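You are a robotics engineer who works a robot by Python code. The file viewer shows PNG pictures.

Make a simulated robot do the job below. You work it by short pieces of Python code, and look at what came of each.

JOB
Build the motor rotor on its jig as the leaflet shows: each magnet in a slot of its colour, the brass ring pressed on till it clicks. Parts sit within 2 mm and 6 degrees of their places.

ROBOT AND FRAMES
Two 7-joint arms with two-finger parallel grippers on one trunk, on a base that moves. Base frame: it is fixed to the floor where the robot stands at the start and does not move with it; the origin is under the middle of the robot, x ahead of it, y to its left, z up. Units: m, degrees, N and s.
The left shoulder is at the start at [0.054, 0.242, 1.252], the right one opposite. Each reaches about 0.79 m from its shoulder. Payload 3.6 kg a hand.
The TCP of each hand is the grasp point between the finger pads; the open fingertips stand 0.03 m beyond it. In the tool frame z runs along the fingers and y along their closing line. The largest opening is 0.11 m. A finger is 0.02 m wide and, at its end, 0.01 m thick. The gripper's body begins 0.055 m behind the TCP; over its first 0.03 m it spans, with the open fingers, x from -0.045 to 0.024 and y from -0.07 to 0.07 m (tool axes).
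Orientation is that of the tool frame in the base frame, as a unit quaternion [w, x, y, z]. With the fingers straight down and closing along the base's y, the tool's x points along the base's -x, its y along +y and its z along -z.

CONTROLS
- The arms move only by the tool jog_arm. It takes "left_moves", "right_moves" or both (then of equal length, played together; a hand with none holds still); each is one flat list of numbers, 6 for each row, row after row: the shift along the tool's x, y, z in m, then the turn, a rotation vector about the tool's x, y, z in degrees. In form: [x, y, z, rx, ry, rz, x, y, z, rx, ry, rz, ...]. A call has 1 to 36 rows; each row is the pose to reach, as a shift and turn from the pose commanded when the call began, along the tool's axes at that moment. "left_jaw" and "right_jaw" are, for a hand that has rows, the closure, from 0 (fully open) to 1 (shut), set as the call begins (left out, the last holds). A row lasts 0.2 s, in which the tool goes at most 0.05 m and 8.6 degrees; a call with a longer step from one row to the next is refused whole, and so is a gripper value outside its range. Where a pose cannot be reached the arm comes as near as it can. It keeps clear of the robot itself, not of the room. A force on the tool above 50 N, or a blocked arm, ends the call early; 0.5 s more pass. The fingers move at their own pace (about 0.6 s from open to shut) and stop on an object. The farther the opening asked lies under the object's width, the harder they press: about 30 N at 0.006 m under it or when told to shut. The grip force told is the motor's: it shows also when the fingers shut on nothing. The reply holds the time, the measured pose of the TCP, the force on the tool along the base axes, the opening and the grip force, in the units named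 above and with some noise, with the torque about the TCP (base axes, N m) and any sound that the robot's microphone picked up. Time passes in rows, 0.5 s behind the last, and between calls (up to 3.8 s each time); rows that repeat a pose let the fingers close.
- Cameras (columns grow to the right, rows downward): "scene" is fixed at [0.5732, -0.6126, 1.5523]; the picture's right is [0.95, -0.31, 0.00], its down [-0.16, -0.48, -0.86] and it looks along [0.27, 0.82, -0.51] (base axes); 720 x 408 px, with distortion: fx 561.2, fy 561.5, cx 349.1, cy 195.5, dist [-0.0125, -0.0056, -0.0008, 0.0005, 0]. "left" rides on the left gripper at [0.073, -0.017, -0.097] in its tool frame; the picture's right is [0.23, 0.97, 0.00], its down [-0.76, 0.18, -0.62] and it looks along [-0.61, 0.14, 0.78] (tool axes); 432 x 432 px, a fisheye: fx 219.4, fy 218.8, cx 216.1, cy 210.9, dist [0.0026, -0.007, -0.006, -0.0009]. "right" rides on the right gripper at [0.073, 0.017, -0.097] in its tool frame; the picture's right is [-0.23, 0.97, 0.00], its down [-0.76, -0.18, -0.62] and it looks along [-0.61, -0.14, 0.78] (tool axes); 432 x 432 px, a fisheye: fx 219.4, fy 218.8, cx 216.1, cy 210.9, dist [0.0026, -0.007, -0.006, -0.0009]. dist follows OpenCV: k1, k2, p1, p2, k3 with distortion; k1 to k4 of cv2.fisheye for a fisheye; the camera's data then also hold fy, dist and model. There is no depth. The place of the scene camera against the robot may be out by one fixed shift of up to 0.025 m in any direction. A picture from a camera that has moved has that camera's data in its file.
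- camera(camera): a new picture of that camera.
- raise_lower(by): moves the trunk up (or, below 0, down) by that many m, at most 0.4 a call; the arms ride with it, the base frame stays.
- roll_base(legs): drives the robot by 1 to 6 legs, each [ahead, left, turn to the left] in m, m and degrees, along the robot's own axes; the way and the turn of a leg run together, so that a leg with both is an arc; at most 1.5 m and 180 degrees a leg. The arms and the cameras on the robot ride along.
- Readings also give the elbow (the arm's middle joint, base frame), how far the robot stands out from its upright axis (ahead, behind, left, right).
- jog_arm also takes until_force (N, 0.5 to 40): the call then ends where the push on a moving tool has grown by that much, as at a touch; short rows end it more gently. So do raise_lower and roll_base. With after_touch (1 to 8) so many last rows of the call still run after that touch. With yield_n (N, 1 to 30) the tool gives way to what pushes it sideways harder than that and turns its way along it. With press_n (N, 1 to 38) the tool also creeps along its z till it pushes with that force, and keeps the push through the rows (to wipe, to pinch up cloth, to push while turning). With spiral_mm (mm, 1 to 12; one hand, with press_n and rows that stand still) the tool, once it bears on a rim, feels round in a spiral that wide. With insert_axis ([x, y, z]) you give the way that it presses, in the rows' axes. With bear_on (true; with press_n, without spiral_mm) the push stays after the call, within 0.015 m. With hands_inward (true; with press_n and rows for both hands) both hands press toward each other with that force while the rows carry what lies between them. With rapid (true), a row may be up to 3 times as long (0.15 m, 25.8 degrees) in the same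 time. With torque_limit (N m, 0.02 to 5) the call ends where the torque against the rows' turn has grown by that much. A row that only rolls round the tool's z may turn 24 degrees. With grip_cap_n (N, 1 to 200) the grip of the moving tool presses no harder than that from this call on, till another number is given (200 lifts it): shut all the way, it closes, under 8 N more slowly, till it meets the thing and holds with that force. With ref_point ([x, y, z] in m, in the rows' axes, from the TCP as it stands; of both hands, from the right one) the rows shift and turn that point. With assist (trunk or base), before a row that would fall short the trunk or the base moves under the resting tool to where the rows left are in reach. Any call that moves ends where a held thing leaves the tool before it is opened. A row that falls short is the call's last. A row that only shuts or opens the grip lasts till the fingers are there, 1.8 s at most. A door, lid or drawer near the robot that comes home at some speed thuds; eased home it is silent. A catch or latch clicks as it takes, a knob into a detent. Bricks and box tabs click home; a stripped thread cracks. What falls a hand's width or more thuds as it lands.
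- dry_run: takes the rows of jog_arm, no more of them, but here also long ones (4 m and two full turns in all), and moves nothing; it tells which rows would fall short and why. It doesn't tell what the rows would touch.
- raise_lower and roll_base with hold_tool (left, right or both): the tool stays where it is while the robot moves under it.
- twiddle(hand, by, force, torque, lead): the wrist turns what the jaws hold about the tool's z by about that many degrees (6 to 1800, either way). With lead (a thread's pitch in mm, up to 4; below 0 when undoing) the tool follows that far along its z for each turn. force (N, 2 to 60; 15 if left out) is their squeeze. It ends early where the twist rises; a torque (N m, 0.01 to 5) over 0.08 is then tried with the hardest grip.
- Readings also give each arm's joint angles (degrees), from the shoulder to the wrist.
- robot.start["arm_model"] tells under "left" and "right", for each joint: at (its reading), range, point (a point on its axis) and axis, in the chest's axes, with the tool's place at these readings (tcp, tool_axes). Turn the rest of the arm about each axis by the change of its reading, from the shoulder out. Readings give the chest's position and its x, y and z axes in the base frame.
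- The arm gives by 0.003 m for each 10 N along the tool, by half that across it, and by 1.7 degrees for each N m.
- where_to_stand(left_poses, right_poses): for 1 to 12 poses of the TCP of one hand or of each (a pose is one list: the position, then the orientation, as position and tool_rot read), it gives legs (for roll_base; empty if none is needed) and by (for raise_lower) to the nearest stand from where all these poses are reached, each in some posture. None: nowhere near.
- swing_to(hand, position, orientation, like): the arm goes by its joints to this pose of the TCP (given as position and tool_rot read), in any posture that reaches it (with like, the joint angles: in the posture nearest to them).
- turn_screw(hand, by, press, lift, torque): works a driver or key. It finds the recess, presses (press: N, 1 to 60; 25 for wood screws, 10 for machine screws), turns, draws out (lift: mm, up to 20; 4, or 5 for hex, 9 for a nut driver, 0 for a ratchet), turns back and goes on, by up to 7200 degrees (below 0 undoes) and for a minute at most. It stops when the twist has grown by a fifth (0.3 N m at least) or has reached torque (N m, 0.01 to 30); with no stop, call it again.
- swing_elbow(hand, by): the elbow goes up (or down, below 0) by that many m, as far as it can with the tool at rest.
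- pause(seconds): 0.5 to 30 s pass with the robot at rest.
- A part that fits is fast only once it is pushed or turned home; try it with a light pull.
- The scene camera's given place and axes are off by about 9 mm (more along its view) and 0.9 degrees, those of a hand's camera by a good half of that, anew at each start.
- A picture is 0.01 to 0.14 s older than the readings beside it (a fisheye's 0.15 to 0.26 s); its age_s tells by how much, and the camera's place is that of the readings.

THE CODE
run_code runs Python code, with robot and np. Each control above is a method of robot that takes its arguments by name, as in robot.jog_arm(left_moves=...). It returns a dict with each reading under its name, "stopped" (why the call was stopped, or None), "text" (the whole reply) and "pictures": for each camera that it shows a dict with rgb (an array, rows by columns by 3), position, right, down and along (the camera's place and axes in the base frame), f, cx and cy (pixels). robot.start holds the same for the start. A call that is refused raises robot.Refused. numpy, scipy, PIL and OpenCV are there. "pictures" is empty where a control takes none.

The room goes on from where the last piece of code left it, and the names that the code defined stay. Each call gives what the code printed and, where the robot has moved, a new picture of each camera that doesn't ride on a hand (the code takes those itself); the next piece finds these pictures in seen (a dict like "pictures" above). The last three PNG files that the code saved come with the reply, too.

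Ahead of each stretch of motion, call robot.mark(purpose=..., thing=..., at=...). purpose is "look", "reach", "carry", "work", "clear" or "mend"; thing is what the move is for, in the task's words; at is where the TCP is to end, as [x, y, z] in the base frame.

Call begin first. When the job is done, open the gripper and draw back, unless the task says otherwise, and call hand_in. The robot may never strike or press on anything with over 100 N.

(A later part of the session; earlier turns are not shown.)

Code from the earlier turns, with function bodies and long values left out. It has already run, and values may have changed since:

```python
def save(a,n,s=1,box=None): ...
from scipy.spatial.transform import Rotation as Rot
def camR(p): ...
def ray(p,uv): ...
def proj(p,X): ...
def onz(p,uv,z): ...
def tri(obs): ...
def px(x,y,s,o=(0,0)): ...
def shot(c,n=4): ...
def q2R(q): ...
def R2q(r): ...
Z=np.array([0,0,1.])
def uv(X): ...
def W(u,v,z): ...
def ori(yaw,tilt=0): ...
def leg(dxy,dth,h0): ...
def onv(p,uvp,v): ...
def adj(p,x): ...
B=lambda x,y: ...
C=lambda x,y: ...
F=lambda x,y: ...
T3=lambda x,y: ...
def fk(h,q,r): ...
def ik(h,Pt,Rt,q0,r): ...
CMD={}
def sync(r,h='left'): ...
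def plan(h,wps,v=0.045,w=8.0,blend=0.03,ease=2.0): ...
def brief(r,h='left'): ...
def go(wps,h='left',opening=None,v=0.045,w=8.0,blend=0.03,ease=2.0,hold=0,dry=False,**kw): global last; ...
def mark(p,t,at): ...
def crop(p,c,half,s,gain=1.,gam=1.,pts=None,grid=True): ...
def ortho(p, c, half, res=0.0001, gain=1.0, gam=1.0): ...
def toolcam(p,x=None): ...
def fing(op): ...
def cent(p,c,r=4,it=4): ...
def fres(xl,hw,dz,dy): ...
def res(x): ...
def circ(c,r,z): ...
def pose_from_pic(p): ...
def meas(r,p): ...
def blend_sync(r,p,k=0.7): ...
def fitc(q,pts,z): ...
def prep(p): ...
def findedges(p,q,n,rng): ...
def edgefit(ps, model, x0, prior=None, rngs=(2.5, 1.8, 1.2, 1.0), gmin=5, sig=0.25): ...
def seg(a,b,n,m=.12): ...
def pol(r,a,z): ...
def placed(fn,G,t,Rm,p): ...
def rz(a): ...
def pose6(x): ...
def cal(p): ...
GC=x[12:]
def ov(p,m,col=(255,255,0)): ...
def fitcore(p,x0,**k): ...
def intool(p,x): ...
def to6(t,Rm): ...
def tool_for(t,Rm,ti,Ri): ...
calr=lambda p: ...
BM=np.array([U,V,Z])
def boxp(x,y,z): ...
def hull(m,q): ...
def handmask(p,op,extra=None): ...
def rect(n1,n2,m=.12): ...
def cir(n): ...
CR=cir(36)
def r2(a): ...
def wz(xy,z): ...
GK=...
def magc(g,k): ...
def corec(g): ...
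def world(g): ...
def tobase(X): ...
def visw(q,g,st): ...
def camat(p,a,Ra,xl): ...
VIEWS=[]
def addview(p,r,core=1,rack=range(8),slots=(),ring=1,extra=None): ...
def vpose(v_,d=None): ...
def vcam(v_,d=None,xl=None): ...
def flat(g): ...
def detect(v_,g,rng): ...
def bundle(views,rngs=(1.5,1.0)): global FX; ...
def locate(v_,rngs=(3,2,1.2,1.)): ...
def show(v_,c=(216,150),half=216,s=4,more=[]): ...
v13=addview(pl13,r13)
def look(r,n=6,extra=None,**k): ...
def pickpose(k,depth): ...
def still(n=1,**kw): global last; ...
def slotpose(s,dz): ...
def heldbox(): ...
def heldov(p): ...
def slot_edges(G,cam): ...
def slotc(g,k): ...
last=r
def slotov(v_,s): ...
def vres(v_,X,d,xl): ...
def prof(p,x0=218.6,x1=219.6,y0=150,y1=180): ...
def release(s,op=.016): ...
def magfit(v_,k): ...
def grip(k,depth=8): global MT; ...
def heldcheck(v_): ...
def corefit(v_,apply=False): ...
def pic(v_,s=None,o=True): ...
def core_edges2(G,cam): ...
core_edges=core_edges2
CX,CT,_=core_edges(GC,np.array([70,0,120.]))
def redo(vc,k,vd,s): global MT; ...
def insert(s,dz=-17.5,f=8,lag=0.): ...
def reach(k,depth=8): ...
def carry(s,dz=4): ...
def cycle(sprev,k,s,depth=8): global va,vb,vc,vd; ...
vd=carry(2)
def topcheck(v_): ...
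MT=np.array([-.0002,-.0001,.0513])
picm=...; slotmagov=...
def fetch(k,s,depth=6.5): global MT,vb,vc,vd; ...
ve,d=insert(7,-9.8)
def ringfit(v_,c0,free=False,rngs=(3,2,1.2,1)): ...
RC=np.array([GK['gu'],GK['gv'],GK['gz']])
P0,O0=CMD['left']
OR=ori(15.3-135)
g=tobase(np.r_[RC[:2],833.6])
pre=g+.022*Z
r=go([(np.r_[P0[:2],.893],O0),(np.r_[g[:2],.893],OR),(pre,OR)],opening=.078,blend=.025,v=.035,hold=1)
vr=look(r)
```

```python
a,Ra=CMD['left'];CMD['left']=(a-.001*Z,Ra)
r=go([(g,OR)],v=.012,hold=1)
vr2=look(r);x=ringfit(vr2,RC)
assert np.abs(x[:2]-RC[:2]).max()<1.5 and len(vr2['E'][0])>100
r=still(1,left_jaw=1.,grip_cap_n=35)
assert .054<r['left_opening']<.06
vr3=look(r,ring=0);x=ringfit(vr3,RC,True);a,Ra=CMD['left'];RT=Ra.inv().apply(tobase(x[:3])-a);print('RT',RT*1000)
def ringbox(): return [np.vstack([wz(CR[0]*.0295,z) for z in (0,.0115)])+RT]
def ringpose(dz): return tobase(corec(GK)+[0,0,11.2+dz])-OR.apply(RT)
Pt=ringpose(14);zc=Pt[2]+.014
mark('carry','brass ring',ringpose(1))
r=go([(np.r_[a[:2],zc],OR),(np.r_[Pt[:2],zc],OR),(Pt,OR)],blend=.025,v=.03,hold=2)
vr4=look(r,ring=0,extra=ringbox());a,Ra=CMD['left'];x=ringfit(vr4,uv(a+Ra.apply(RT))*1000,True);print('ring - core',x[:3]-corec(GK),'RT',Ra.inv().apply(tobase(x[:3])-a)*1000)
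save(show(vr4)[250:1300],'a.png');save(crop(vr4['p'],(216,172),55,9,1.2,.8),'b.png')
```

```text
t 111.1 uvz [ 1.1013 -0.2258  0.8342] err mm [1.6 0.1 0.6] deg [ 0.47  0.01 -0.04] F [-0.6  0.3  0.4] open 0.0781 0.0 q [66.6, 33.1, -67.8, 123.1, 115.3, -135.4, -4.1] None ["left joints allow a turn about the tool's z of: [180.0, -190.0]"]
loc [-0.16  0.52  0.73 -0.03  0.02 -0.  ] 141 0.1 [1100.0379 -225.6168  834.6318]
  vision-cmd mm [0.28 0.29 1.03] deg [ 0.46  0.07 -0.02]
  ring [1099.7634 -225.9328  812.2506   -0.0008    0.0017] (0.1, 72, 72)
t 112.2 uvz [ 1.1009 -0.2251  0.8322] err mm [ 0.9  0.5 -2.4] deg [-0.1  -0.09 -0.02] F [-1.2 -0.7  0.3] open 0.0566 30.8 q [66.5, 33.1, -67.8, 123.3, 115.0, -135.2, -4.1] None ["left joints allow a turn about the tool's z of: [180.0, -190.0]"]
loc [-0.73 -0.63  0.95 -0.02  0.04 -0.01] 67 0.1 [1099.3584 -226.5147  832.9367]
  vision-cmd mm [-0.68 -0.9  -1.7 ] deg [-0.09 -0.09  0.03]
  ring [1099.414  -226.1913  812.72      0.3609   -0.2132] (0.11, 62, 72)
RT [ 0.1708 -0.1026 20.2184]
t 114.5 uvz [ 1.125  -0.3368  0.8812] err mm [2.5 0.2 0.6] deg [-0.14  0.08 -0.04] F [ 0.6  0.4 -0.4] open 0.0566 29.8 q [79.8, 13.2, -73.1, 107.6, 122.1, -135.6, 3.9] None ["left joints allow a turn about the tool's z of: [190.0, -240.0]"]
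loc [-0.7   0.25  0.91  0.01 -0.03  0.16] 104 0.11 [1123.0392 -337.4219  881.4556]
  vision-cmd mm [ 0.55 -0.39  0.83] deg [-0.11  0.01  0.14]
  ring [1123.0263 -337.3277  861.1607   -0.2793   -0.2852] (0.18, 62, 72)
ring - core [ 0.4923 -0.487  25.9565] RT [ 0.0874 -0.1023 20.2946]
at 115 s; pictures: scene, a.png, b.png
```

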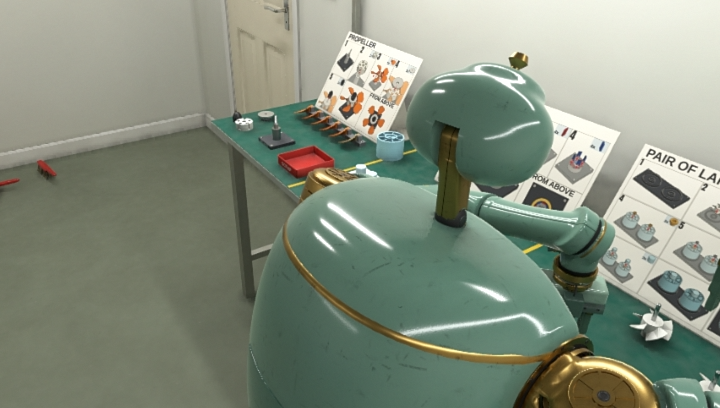

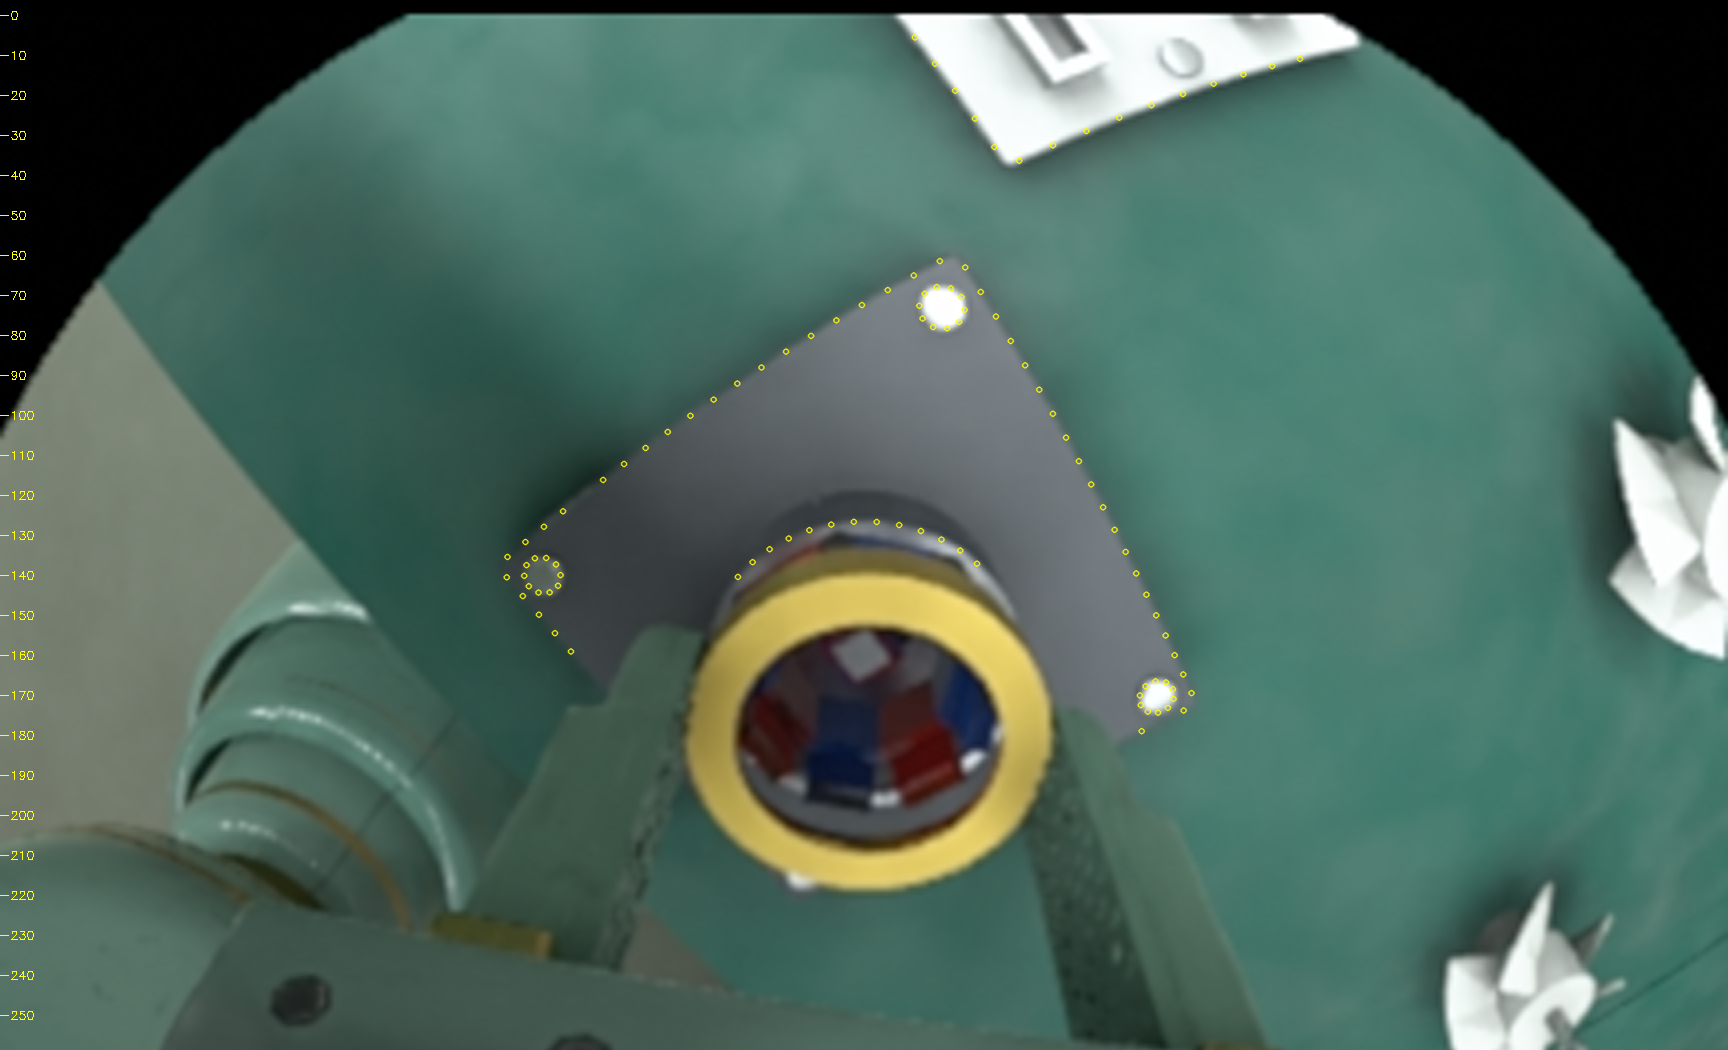

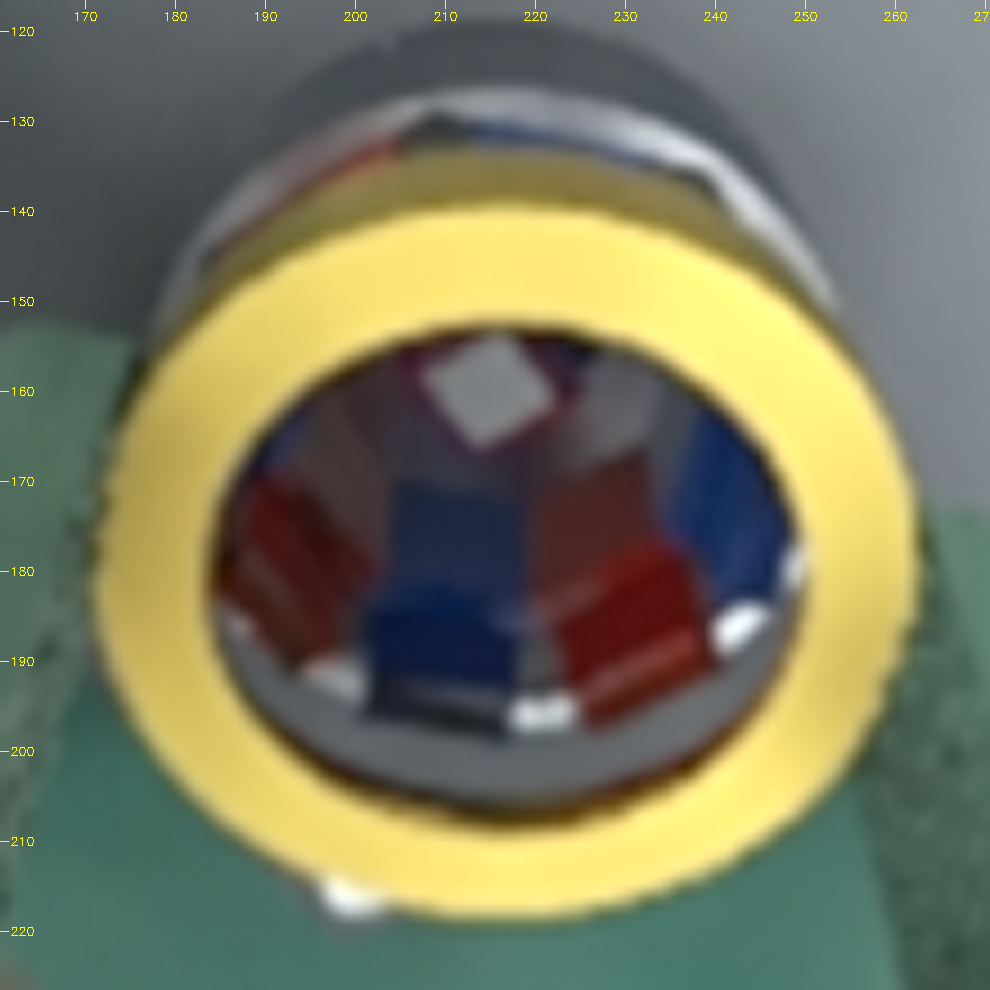

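```python
RT=Ra.inv().apply(tobase(x[:3])-a)
def ringstate(r):
    v_=look(r,ring=0,extra=ringbox(),core=0);a,Ra=CMD['left'];x=ringfit(v_,uv(a+Ra.apply(RT))*1000,True);print('ring - core',x[:3]-corec(GK),'RT',Ra.inv().apply(tobase(x[:3])-a)*1000);return v_,x
r=go([(ringpose(12.5),OR),(ringpose(-2),OR)],v=.0035,blend=.0005,until_force=7)
print(r['text'])
vr5,x=ringstate(r);save(crop(vr5['p'],(216,172),55,9,1.2,.8),'b.png')
```

```text
t 116.5 uvz [ 1.1223 -0.3354  0.8687] err mm [-0.3  1.6  4. ] deg [-0.03  0.11 -0.04] F [-0.6 -0.3 -1.1] open 0.0566 29.7 q [78.1, 13.3, -73.4, 107.5, 119.9, -135.0, 2.8] stopped in row 7 (left hand): the force on the tool changed by as much as was asked; the commanded pose now lies on the row's line, as far along as the tool got ["left joints allow a turn about the tool's z of: [190.0, -230.0]", 'heard: snap', "stopped in row 7 (left hand): the force on the tool changed by as much as was asked; the commanded pose now lies on the row's line, as far along as the tool got"]
clock: 116.5
left_position: [1.171, -0.0274, 0.8687]
left_tool_rot: [0.0, 0.865, 0.502, -0.001]
left_ft_force: [-0.5, -0.4, -1.1]
left_torque: [0.07, 0.06, 0.0]
left_opening: 0.0566
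left_grasp_force: 29.7
left_joint angles: [78.1, 13.3, -73.4, 107.5, 119.9, -135.0, 2.8]
left_elbow: [1.0616, 0.231, 0.989]
right_position: [1.2788, -0.2574, 1.0704]
right_tool_rot: [-0.001, -0.134, 0.991, 0.0]
right_ft_force: [0.0, 0.8, -0.4]
right_torque: [0.03, 0.03, -0.01]
right_opening: 0.1099
right_grasp_force: 0.0
right_joint angles: [119.5, 51.5, -82.8, 109.1, -122.3, 133.7, -168.8]
right_elbow: [1.1889, -0.5159, 1.1764]
left joints allow a turn about the tool's z of: [190.0, -230.0]
trunk travel left (down, up): [-0.228, 0.535]
robot x, y, heading: [0.7664, -0.1492, 15.9]
stands out: [0.519, 0.293, 0.346, 0.536]
chest position: [0.8435, -0.1275, 1.114]
chest axes: [[0.9398, 0.2611, -0.2205], [-0.2677, 0.9635, 0.0001], [0.2125, 0.0589, 0.9754]]
heard: snap
stopped in row 7 (left hand): the force on the tool changed by as much as was asked; the commanded pose now lies on the row's line, as far along as the tool got
loc [ 0.44 -0.52  0.19  0.01 -0.03  0.13] 102 0.11 [1122.7055 -336.3286  869.349 ]
  vision-cmd mm [0.16 0.65 4.65] deg [-0.04  0.06  0.13]
  ring [1122.7167 -336.1964  849.1468    0.133    -0.2841] (0.15, 62, 72)
ring - core [ 0.1827  0.6443 13.9426] RT [ 0.1252 -0.0794 20.202 ]
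at 116 s; pictures: scene, b.png
```

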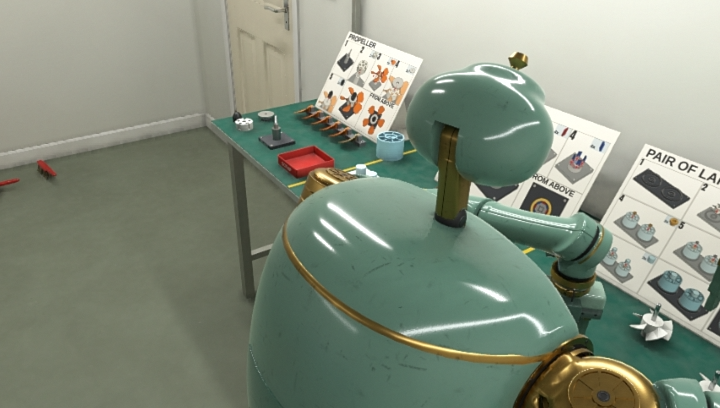

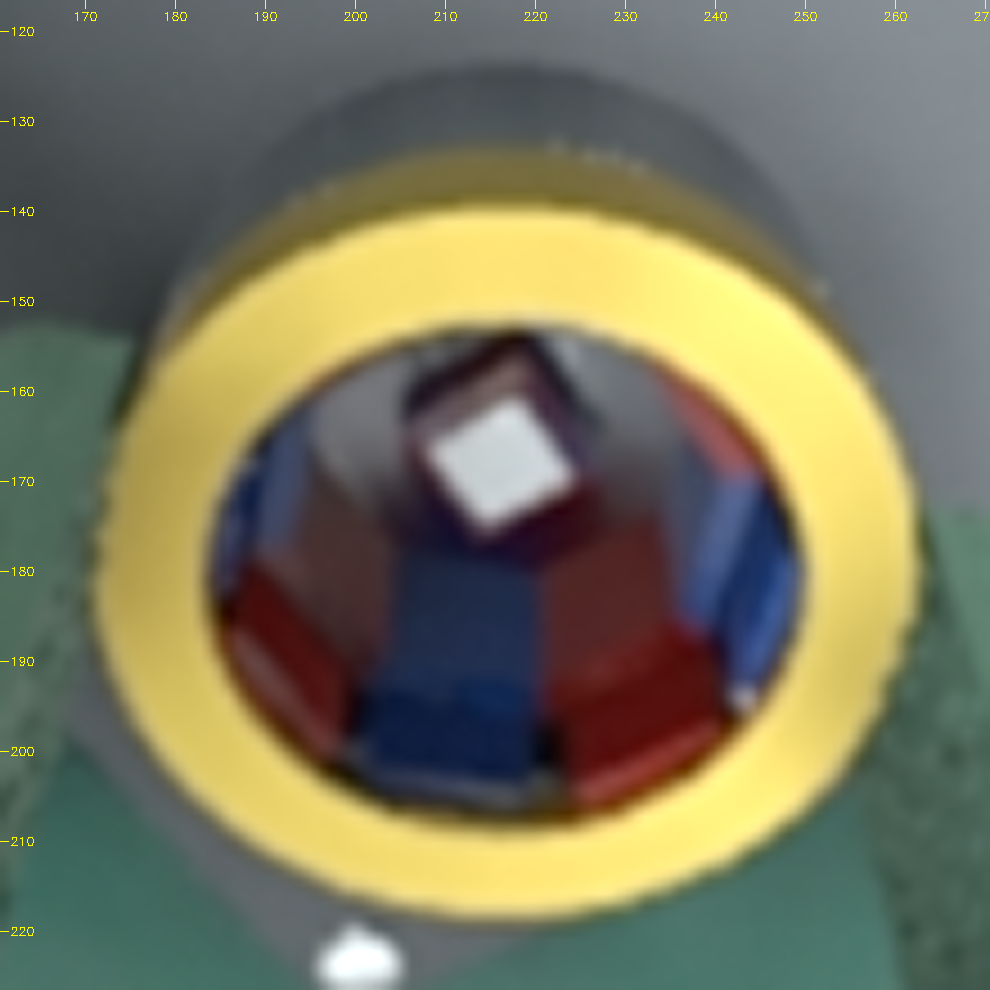

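```python
mark('work','brass ring',CMD['left'][0]-.001*Z)
r=still(6,press_n=18)
vr6,x=ringstate(r);save(crop(vr6['p'],(216,172),55,9,1.2,.8),'b.png')
```

```text
t 117.8 uvz [ 1.1221 -0.3355  0.8684] err mm [-0.6  0.8 -0.9] deg [-0.08 -0.09 -0.18] F [ 0.2  0.3 16. ] open 0.0566 30.1 q [78.0, 13.4, -73.5, 107.5, 119.5, -134.8, 2.6] None ["left joints allow a turn about the tool's z of: [190.0, -230.0]"]
loc [ 0.54  0.04  0.63  0.02 -0.04  0.15] 105 0.11 [1122.6188 -336.4017  869.0033]
  vision-cmd mm [-0.09 -0.07 -0.35] deg [-0.04 -0.23  0.  ]
  ring [1122.7009 -336.3549  848.851     0.1672   -0.3164] (0.11, 62, 72)
ring - core [ 0.1669  0.4858 13.6468] RT [ 0.0688 -0.037  20.1524]
at 118 s; pictures: scene, b.png
```

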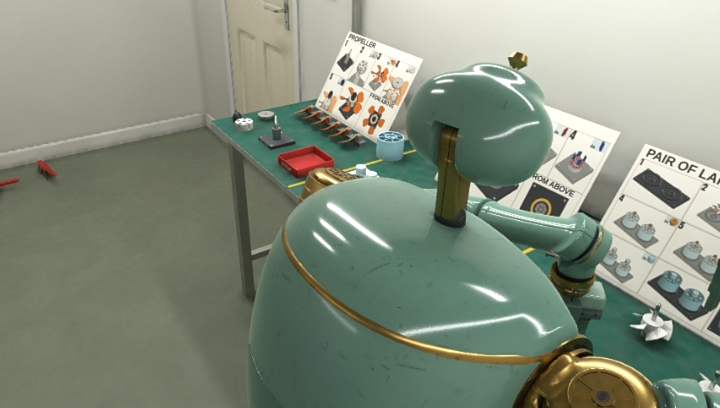

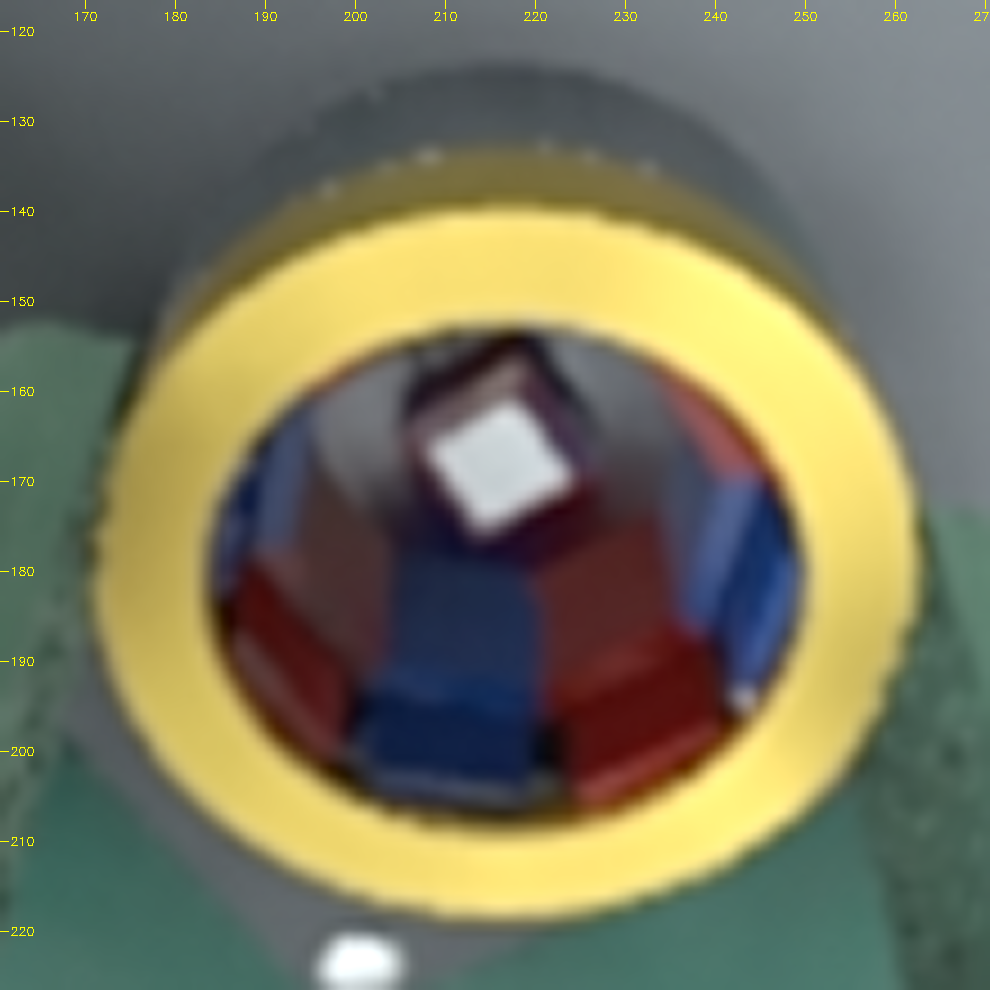

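```python
def corez(v_,x):
    q=vcam(v_);m=np.zeros((432,432),np.uint8);hull(m,proj(q,tobase(wz(CR[0]*19.5,0)+x[:3])))
    def mod(y):
        X=tobase(CX*GK['cs']@r2(GK['ca']+y[3])+corec(GK)+y[:3]);c=np.clip(proj(q,X).round().astype(int),0,431)
        w=core_edges(GC,uv(q['position'])*1000-corec(GK))[2]*(m[c[:,1],c[:,0]]>0);w[:96]=0;w[256:]=0
        return [(X,CT@r2(GK['ca']+y[3])@BM,w)]
    y,e=edgefit([q],mod,[.1,.4,0,0],lambda y:(y[:2]-(x[:2]-corec(GK)[:2]))/.03,rngs=(2.5,2,1.2,1));print('  core shift',y,e);return y
a,Ra=vpose(vr4);q=vcam(vr4);c4=uv(a+Ra.apply(RT))*1000;az=np.radians(np.arange(15,76,5)+12)
for nm,rad,azs,h0 in (('height',GK['go'],az,12),('lip',GK['gi'],az+np.pi,3)):
    print(nm,edgefit([q],lambda h:[(tobase(np.c_[rad*np.cos(azs),rad*np.sin(azs),-h[0]+0*azs]+c4),np.c_[-np.sin(azs),np.cos(azs),0*azs]@BM)],[h0],rngs=(1.5,1)))
corez(vr6,x)
a,Ra=CMD['left'];mark('work','brass ring',a+.002*Z)
r=go([(a+.007*Z,Ra)],v=.003,hold=2)
vr7,x=ringstate(r);corez(vr7,x);save(np.hstack([crop(v['p'],(216,172),55,8,1.2,.8) for v in (vr6,vr7)]),'b.png')
```

```text
height (array([12.0862]), (0.14, 12, 13))
lip (array([4.6226]), (0.13, 13, 13))
  core shift [ 0.1598  0.4839  0.4099 -1.1764] (0.2, 66, 468)
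t 119.1 uvz [ 1.122  -0.335   0.8685] err mm [-0.7  1.4 -7.5] deg [-0.14  0.11 -0.18] F [ 0.8 -0.7 -2.2] open 0.0566 30.0 q [78.2, 13.6, -73.6, 107.8, 119.6, -134.5, 2.7] None ["left joints allow a turn about the tool's z of: [190.0, -230.0]"]
loc [ 0.48  0.16  0.59  0.04 -0.02  0.1 ] 100 0.11 [1122.3072 -335.8203  869.0841]
  vision-cmd mm [-0.31  0.58 -6.92] deg [-0.08  0.06 -0.04]
  ring [1122.3605 -335.8263  848.8896    0.0933   -0.149 ] (0.11, 62, 72)
ring - core [-0.1735  1.0144 13.6854] RT [ 0.0448 -0.0239 20.1945]
  core shift [-0.1778  1.0143  0.4842 -1.2038] (0.2, 65, 468)
at 119 s; pictures: scene, b.png
```

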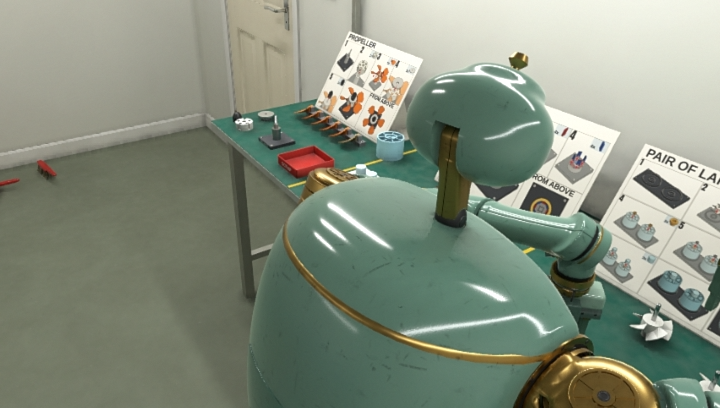

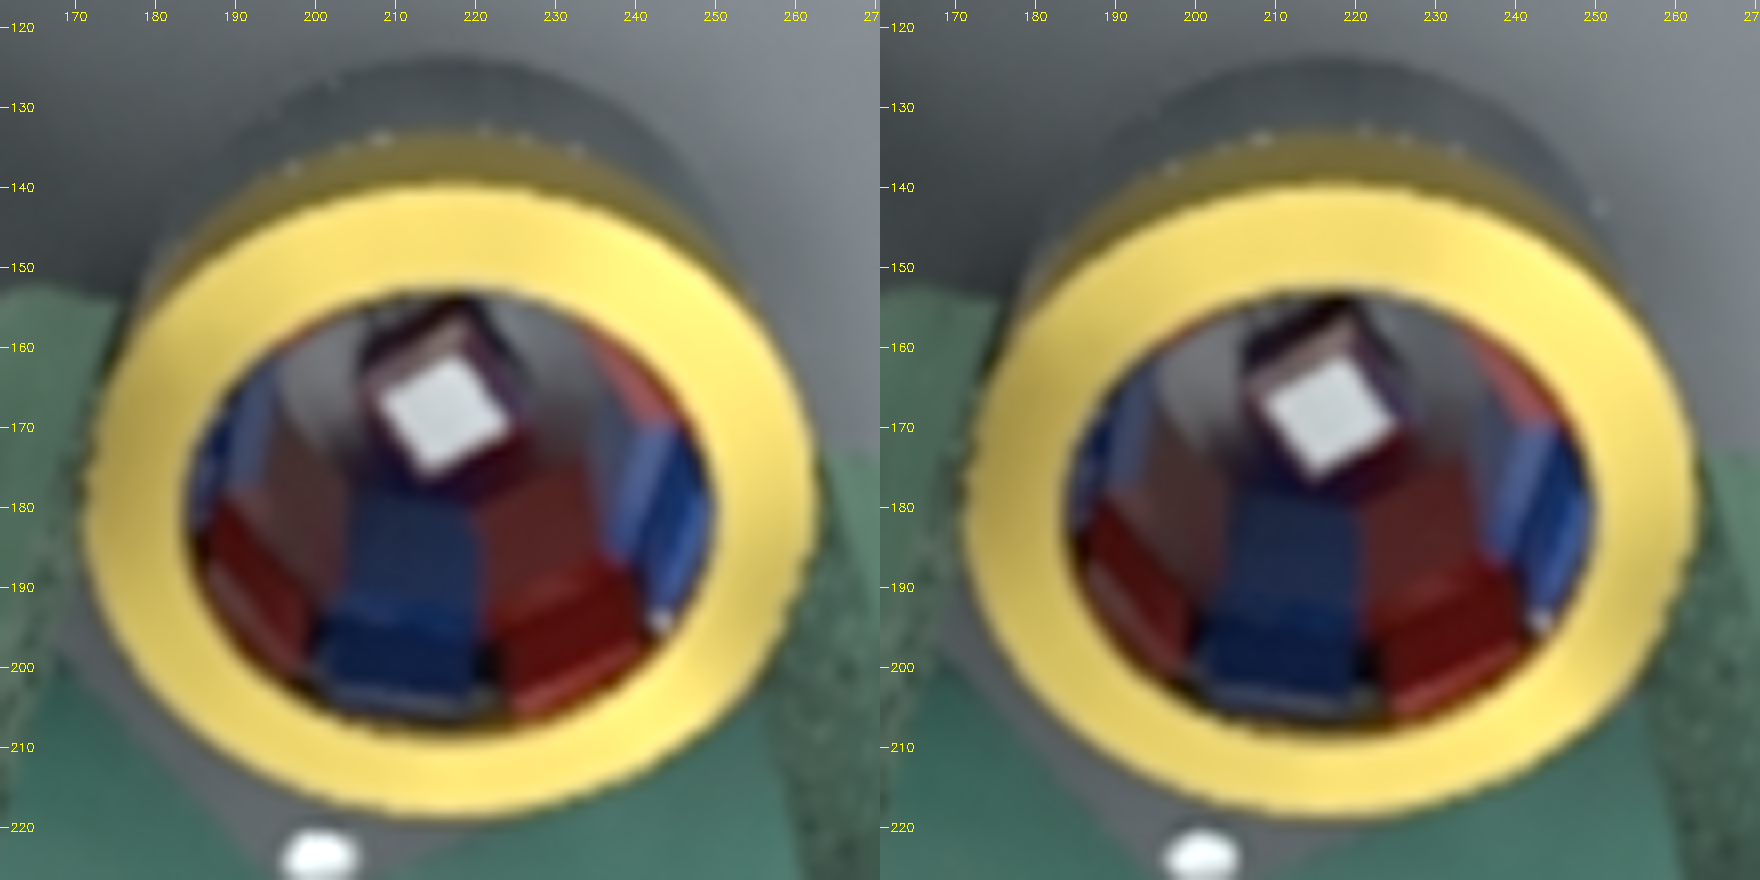

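```python
a,Ra=CMD['left']
r=go([(a+.0025*Z,Ra)],v=.003,hold=3,until_force=5)
vr8,x=ringstate(r);y=corez(vr8,x);save(np.hstack([crop(v['p'],(216,172),55,8,1.2,.8) for v in (vr7,vr8)]),'b.png')
```

```text
t 120.5 uvz [ 1.1227 -0.3357  0.8715] err mm [ 0.4  0.2 -0.1] deg [-0.1   0.16 -0.14] F [-0.6 -0.3 -3.9] open 0.0566 29.9 q [78.5, 13.6, -73.5, 107.9, 120.0, -134.5, 2.7] None ["left joints allow a turn about the tool's z of: [190.0, -240.0]"]
loc [ 0.11  0.17  0.12  0.03 -0.03  0.11] 101 0.12 [1122.3096 -335.8095  871.1557]
  vision-cmd mm [ 0.    0.01 -0.43] deg [-0.06  0.11  0.01]
  ring [1122.3207 -335.8566  850.9456    0.0286   -0.0143] (0.1, 62, 72)
ring - core [-0.2133  0.9841 15.7414] RT [ 0.0291 -0.0126 20.2102]
  core shift [-0.2276  0.9888  2.5221 -1.2873] (0.19, 63, 468)
at 121 s; pictures: scene, b.png
```

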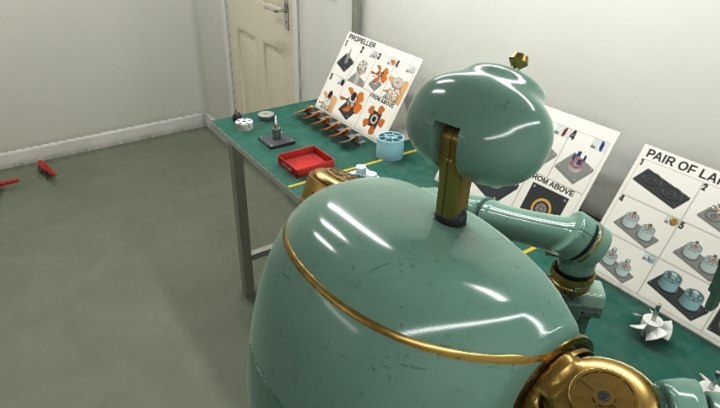

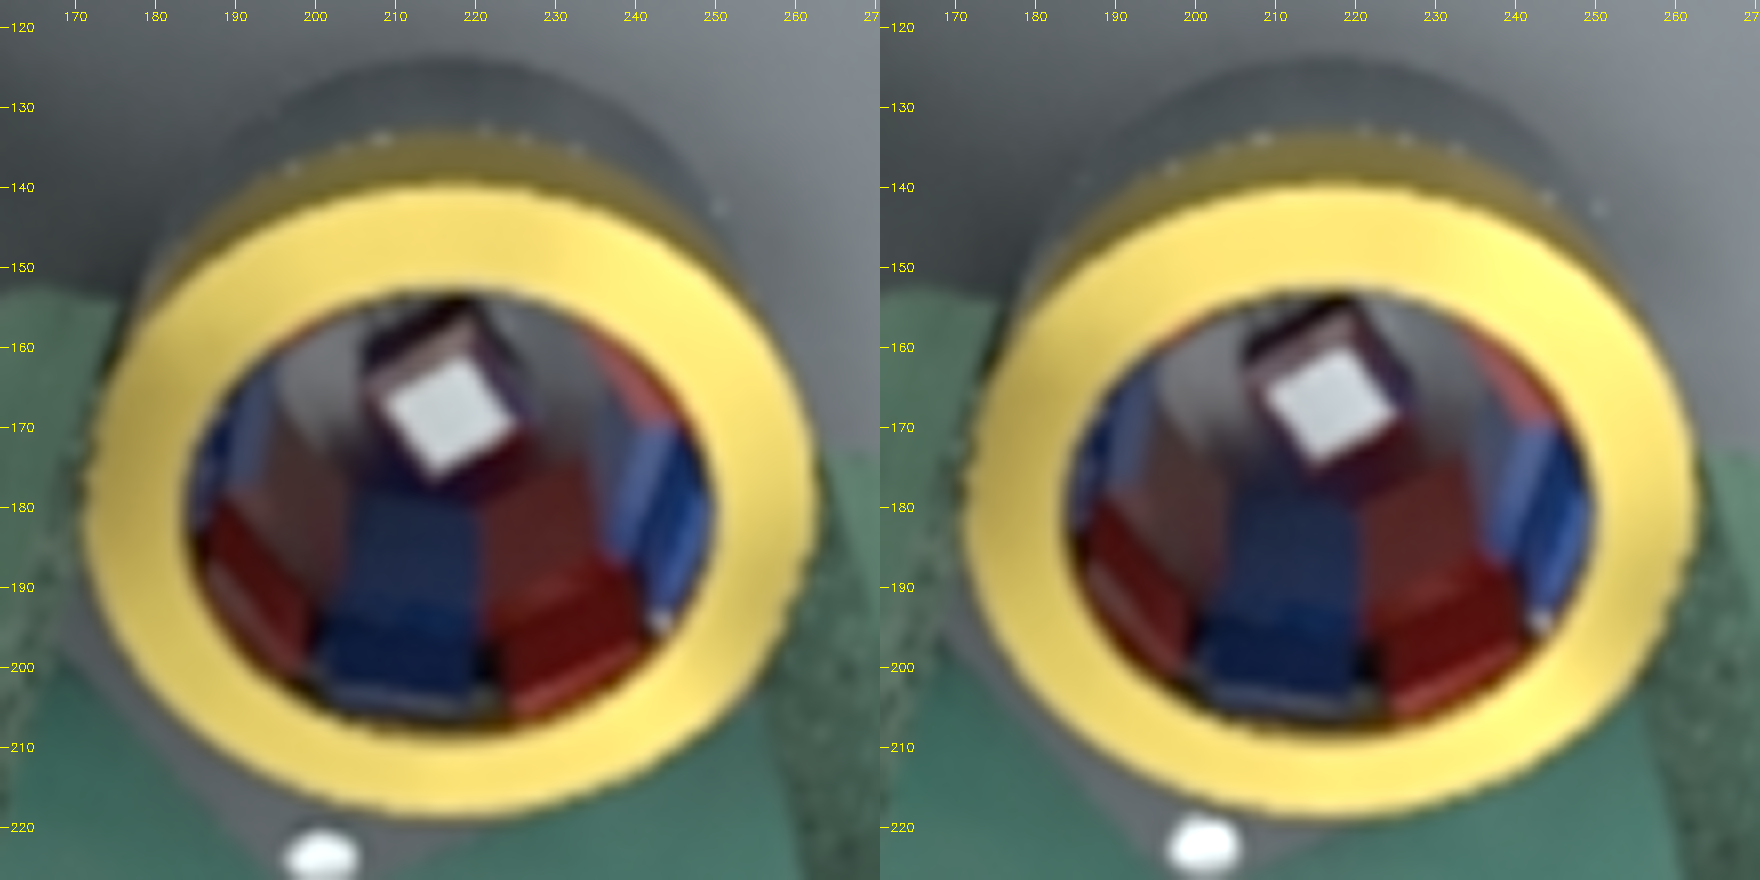

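```python
a,Ra=CMD['left'];dn=a+W(-.0003,-.0004,-.004)
mark('carry','motor rotor',dn)
r=go([(dn,Ra)],v=.003,hold=1)
vr9,x=ringstate(r)
assert x[2]-corec(GK)[2]<14.3
a,Ra=CMD['left'];out=a+W(0.0,.0,.09)
mark('clear','motor rotor',out)
r=still(1,left_jaw=1-.085/.11);assert r['left_opening']>.075
r=go([(out,Ra)],v=.035,opening=.11,hold=1)
vf=look(r,ring=0,core=0,extra=None,n=8);x=ringfit(vf,np.r_[GK['ju'],GK['jv'],848.8],True);y=corez(vf,x)
print('ring - jig centre',x[:3]-[GK['ju'],GK['jv'],GK['jz']],'core yaw - jig',GK['ca']+y[3]-GK['ja'])
prF=shot('right',6)
save(vf['p']['rgb'],'a.png',2.5);save(np.hstack([crop(vf['p'],proj(vcam(vf),tobase(x[:3]))[0],42,10,1.1,.8),crop(prF,(358,72),42,10,1.1,.8)]),'b.png');save(prF['rgb'],'c.png',2.5)
```

```text
t 121.4 uvz [ 1.1228 -0.3353  0.869 ] err mm [0.8 0.9 1.8] deg [ 0.11 -0.03 -0.15] F [0.7 1.1 2.3] open 0.0566 30.1 q [78.3, 13.5, -73.7, 107.7, 119.5, -134.4, 2.6] None ["left joints allow a turn about the tool's z of: [190.0, -230.0]"]
loc [ 0.29  0.18  0.07  0.03 -0.03  0.17] 104 0.14 [1122.5645 -335.9771  869.0898]
  vision-cmd mm [0.55 0.23 1.93] deg [ 0.12 -0.07  0.01]
  ring [1122.5876 -335.9713  848.8739    0.1309   -0.19  ] (0.11, 62, 72)
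ring - core [ 0.0536  0.8693 13.6698] RT [ 0.0278 -0.0299 20.2158]
t 122.6 uvz [ 1.1222 -0.3373  0.8696] err mm [-0.4 -1.3  0.5] deg [ 0.07  0.18 -0.16] F [-0.4 -0.4 -0.5] open 0.0854 0.1 q [78.4, 13.4, -73.8, 107.5, 119.7, -134.3, 2.5] None ["left joints allow a turn about the tool's z of: [190.0, -230.0]"]
t 124.0 uvz [ 1.1228 -0.3367  0.9572] err mm [ 0.3 -0.7 -1.9] deg [ 0.07  0.18 -0.16] F [ 1.1  1.1 -0.2] open 0.1093 0.1 q [93.9, 13.4, -73.6, 107.8, 136.2, -134.7, 7.6] None ["left joints allow a turn about the tool's z of: [200.0, -230.0]"]
loc [ 0.41  0.2   0.25  0.02 -0.03  0.13] 137 0.11 [1122.8637 -337.0353  957.7526]
  vision-cmd mm [ 0.3  -1.06 -1.34] deg [ 0.09  0.14 -0.  ]
  ring [1122.6233 -336.2867  848.4503   -0.4479    0.6142] (0.1, 72, 72)
  core shift [ 0.0655  0.5885  0.2782 -1.0101] (0.3, 84, 468)
ring - jig centre [ 0.6045  0.0173 35.6066] core yaw - jig -0.11495809796882622
at 124 s; pictures: scene, a.png, b.png, c.png
```

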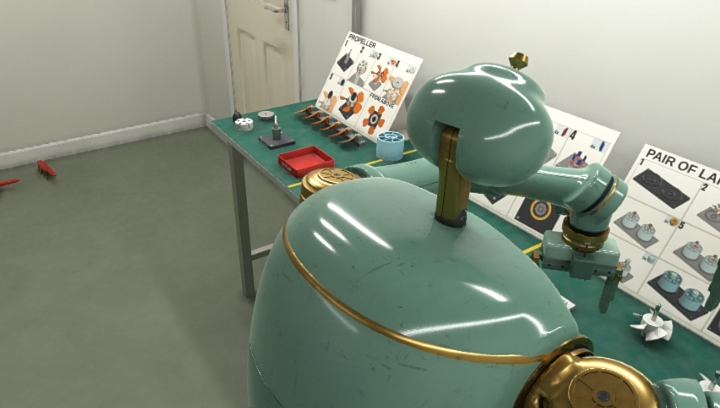

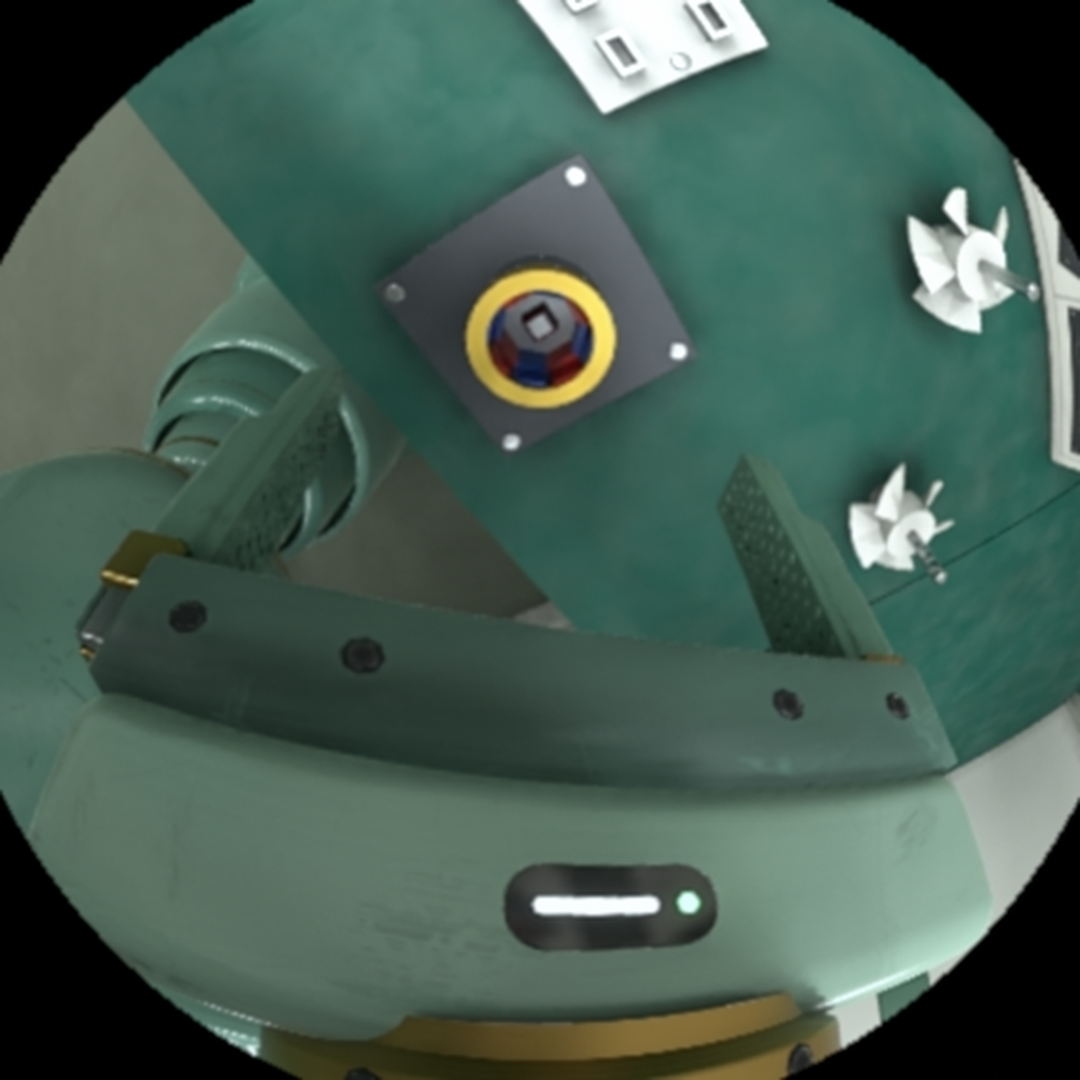

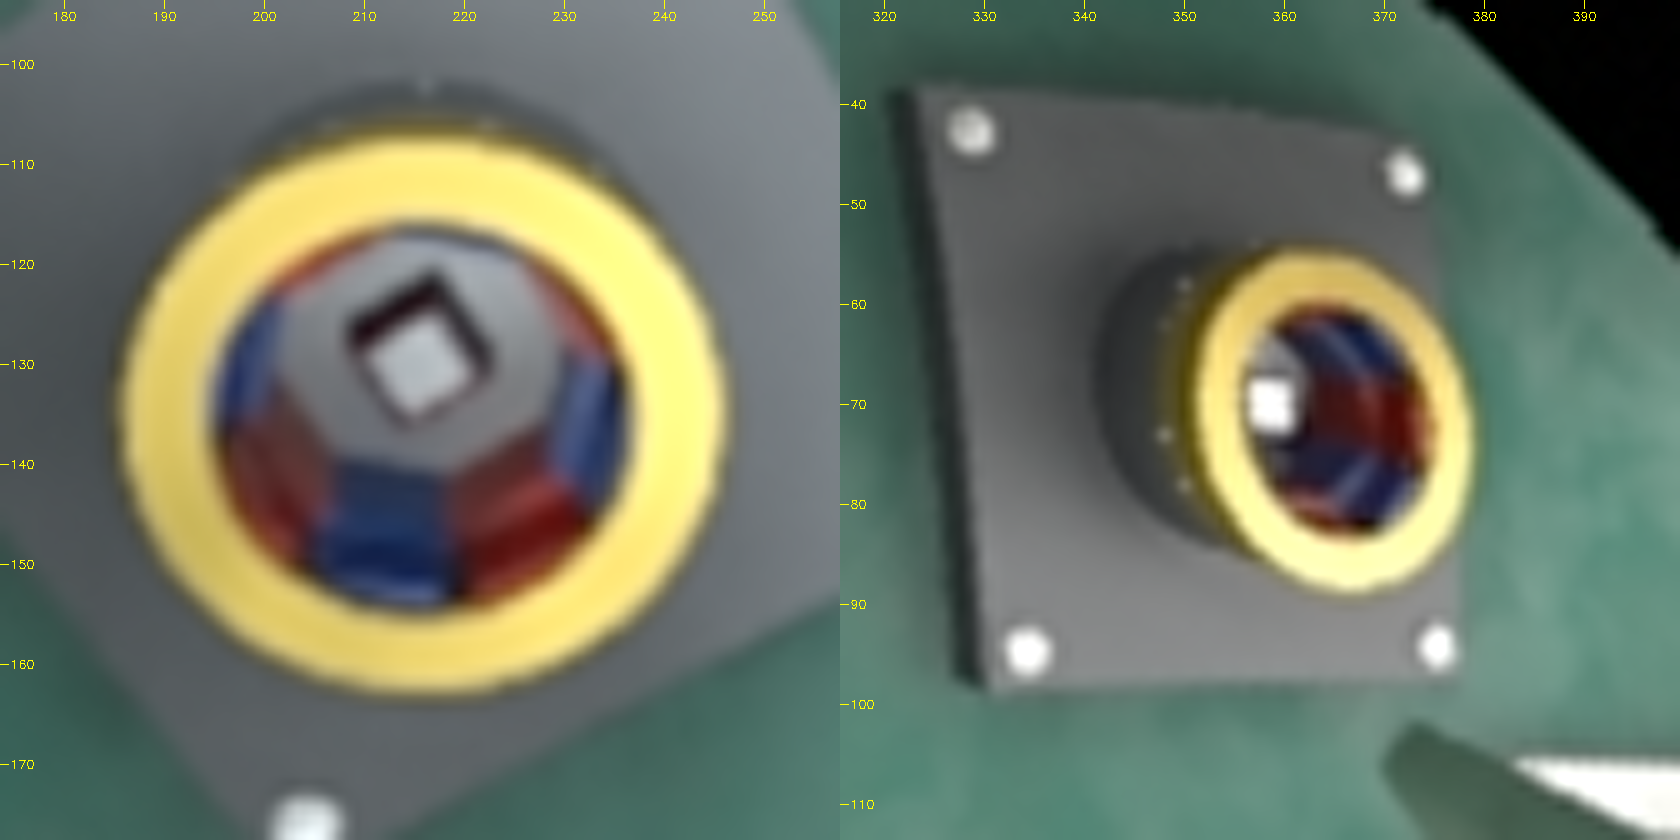

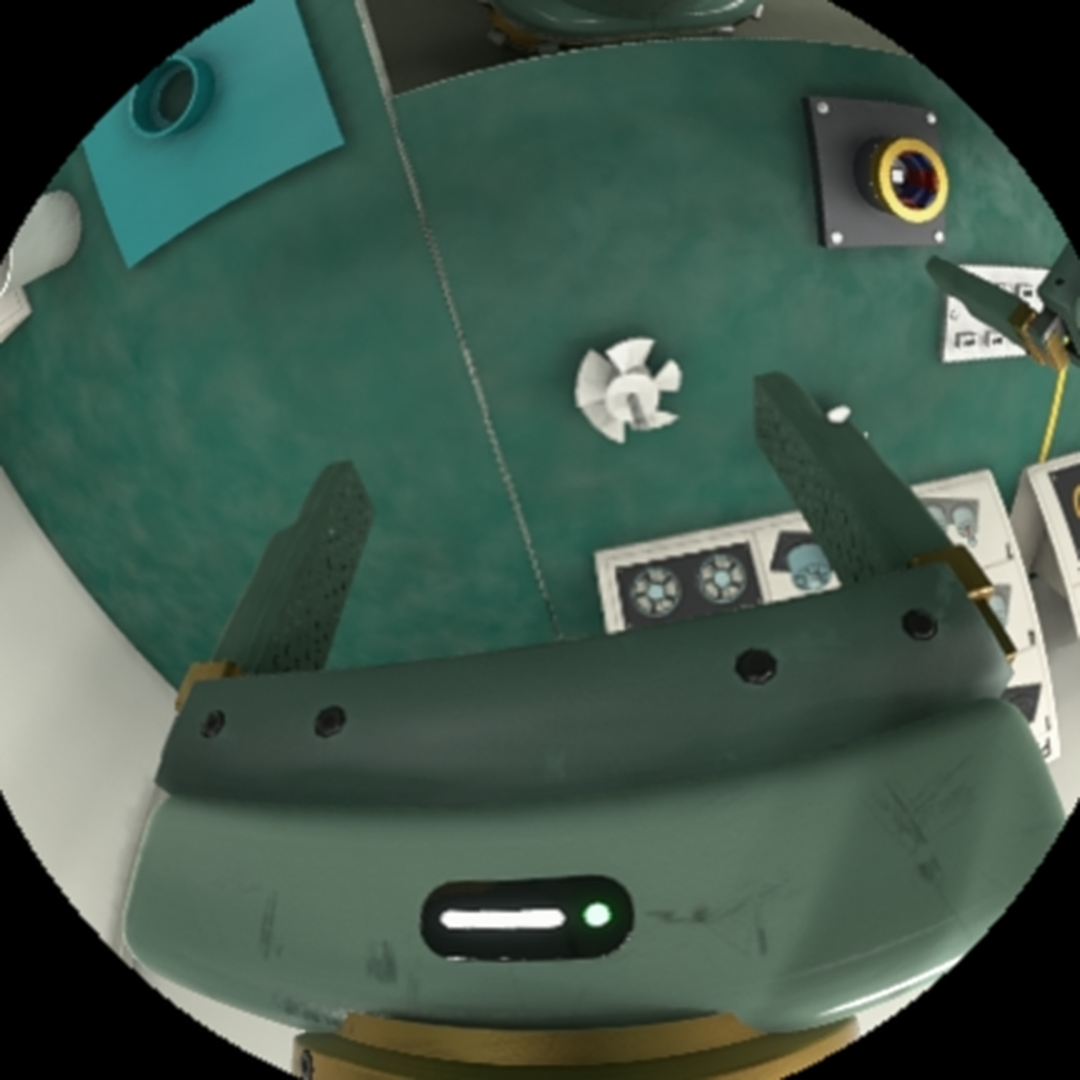

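Request:
hand_in()

```text
Handed in.
```

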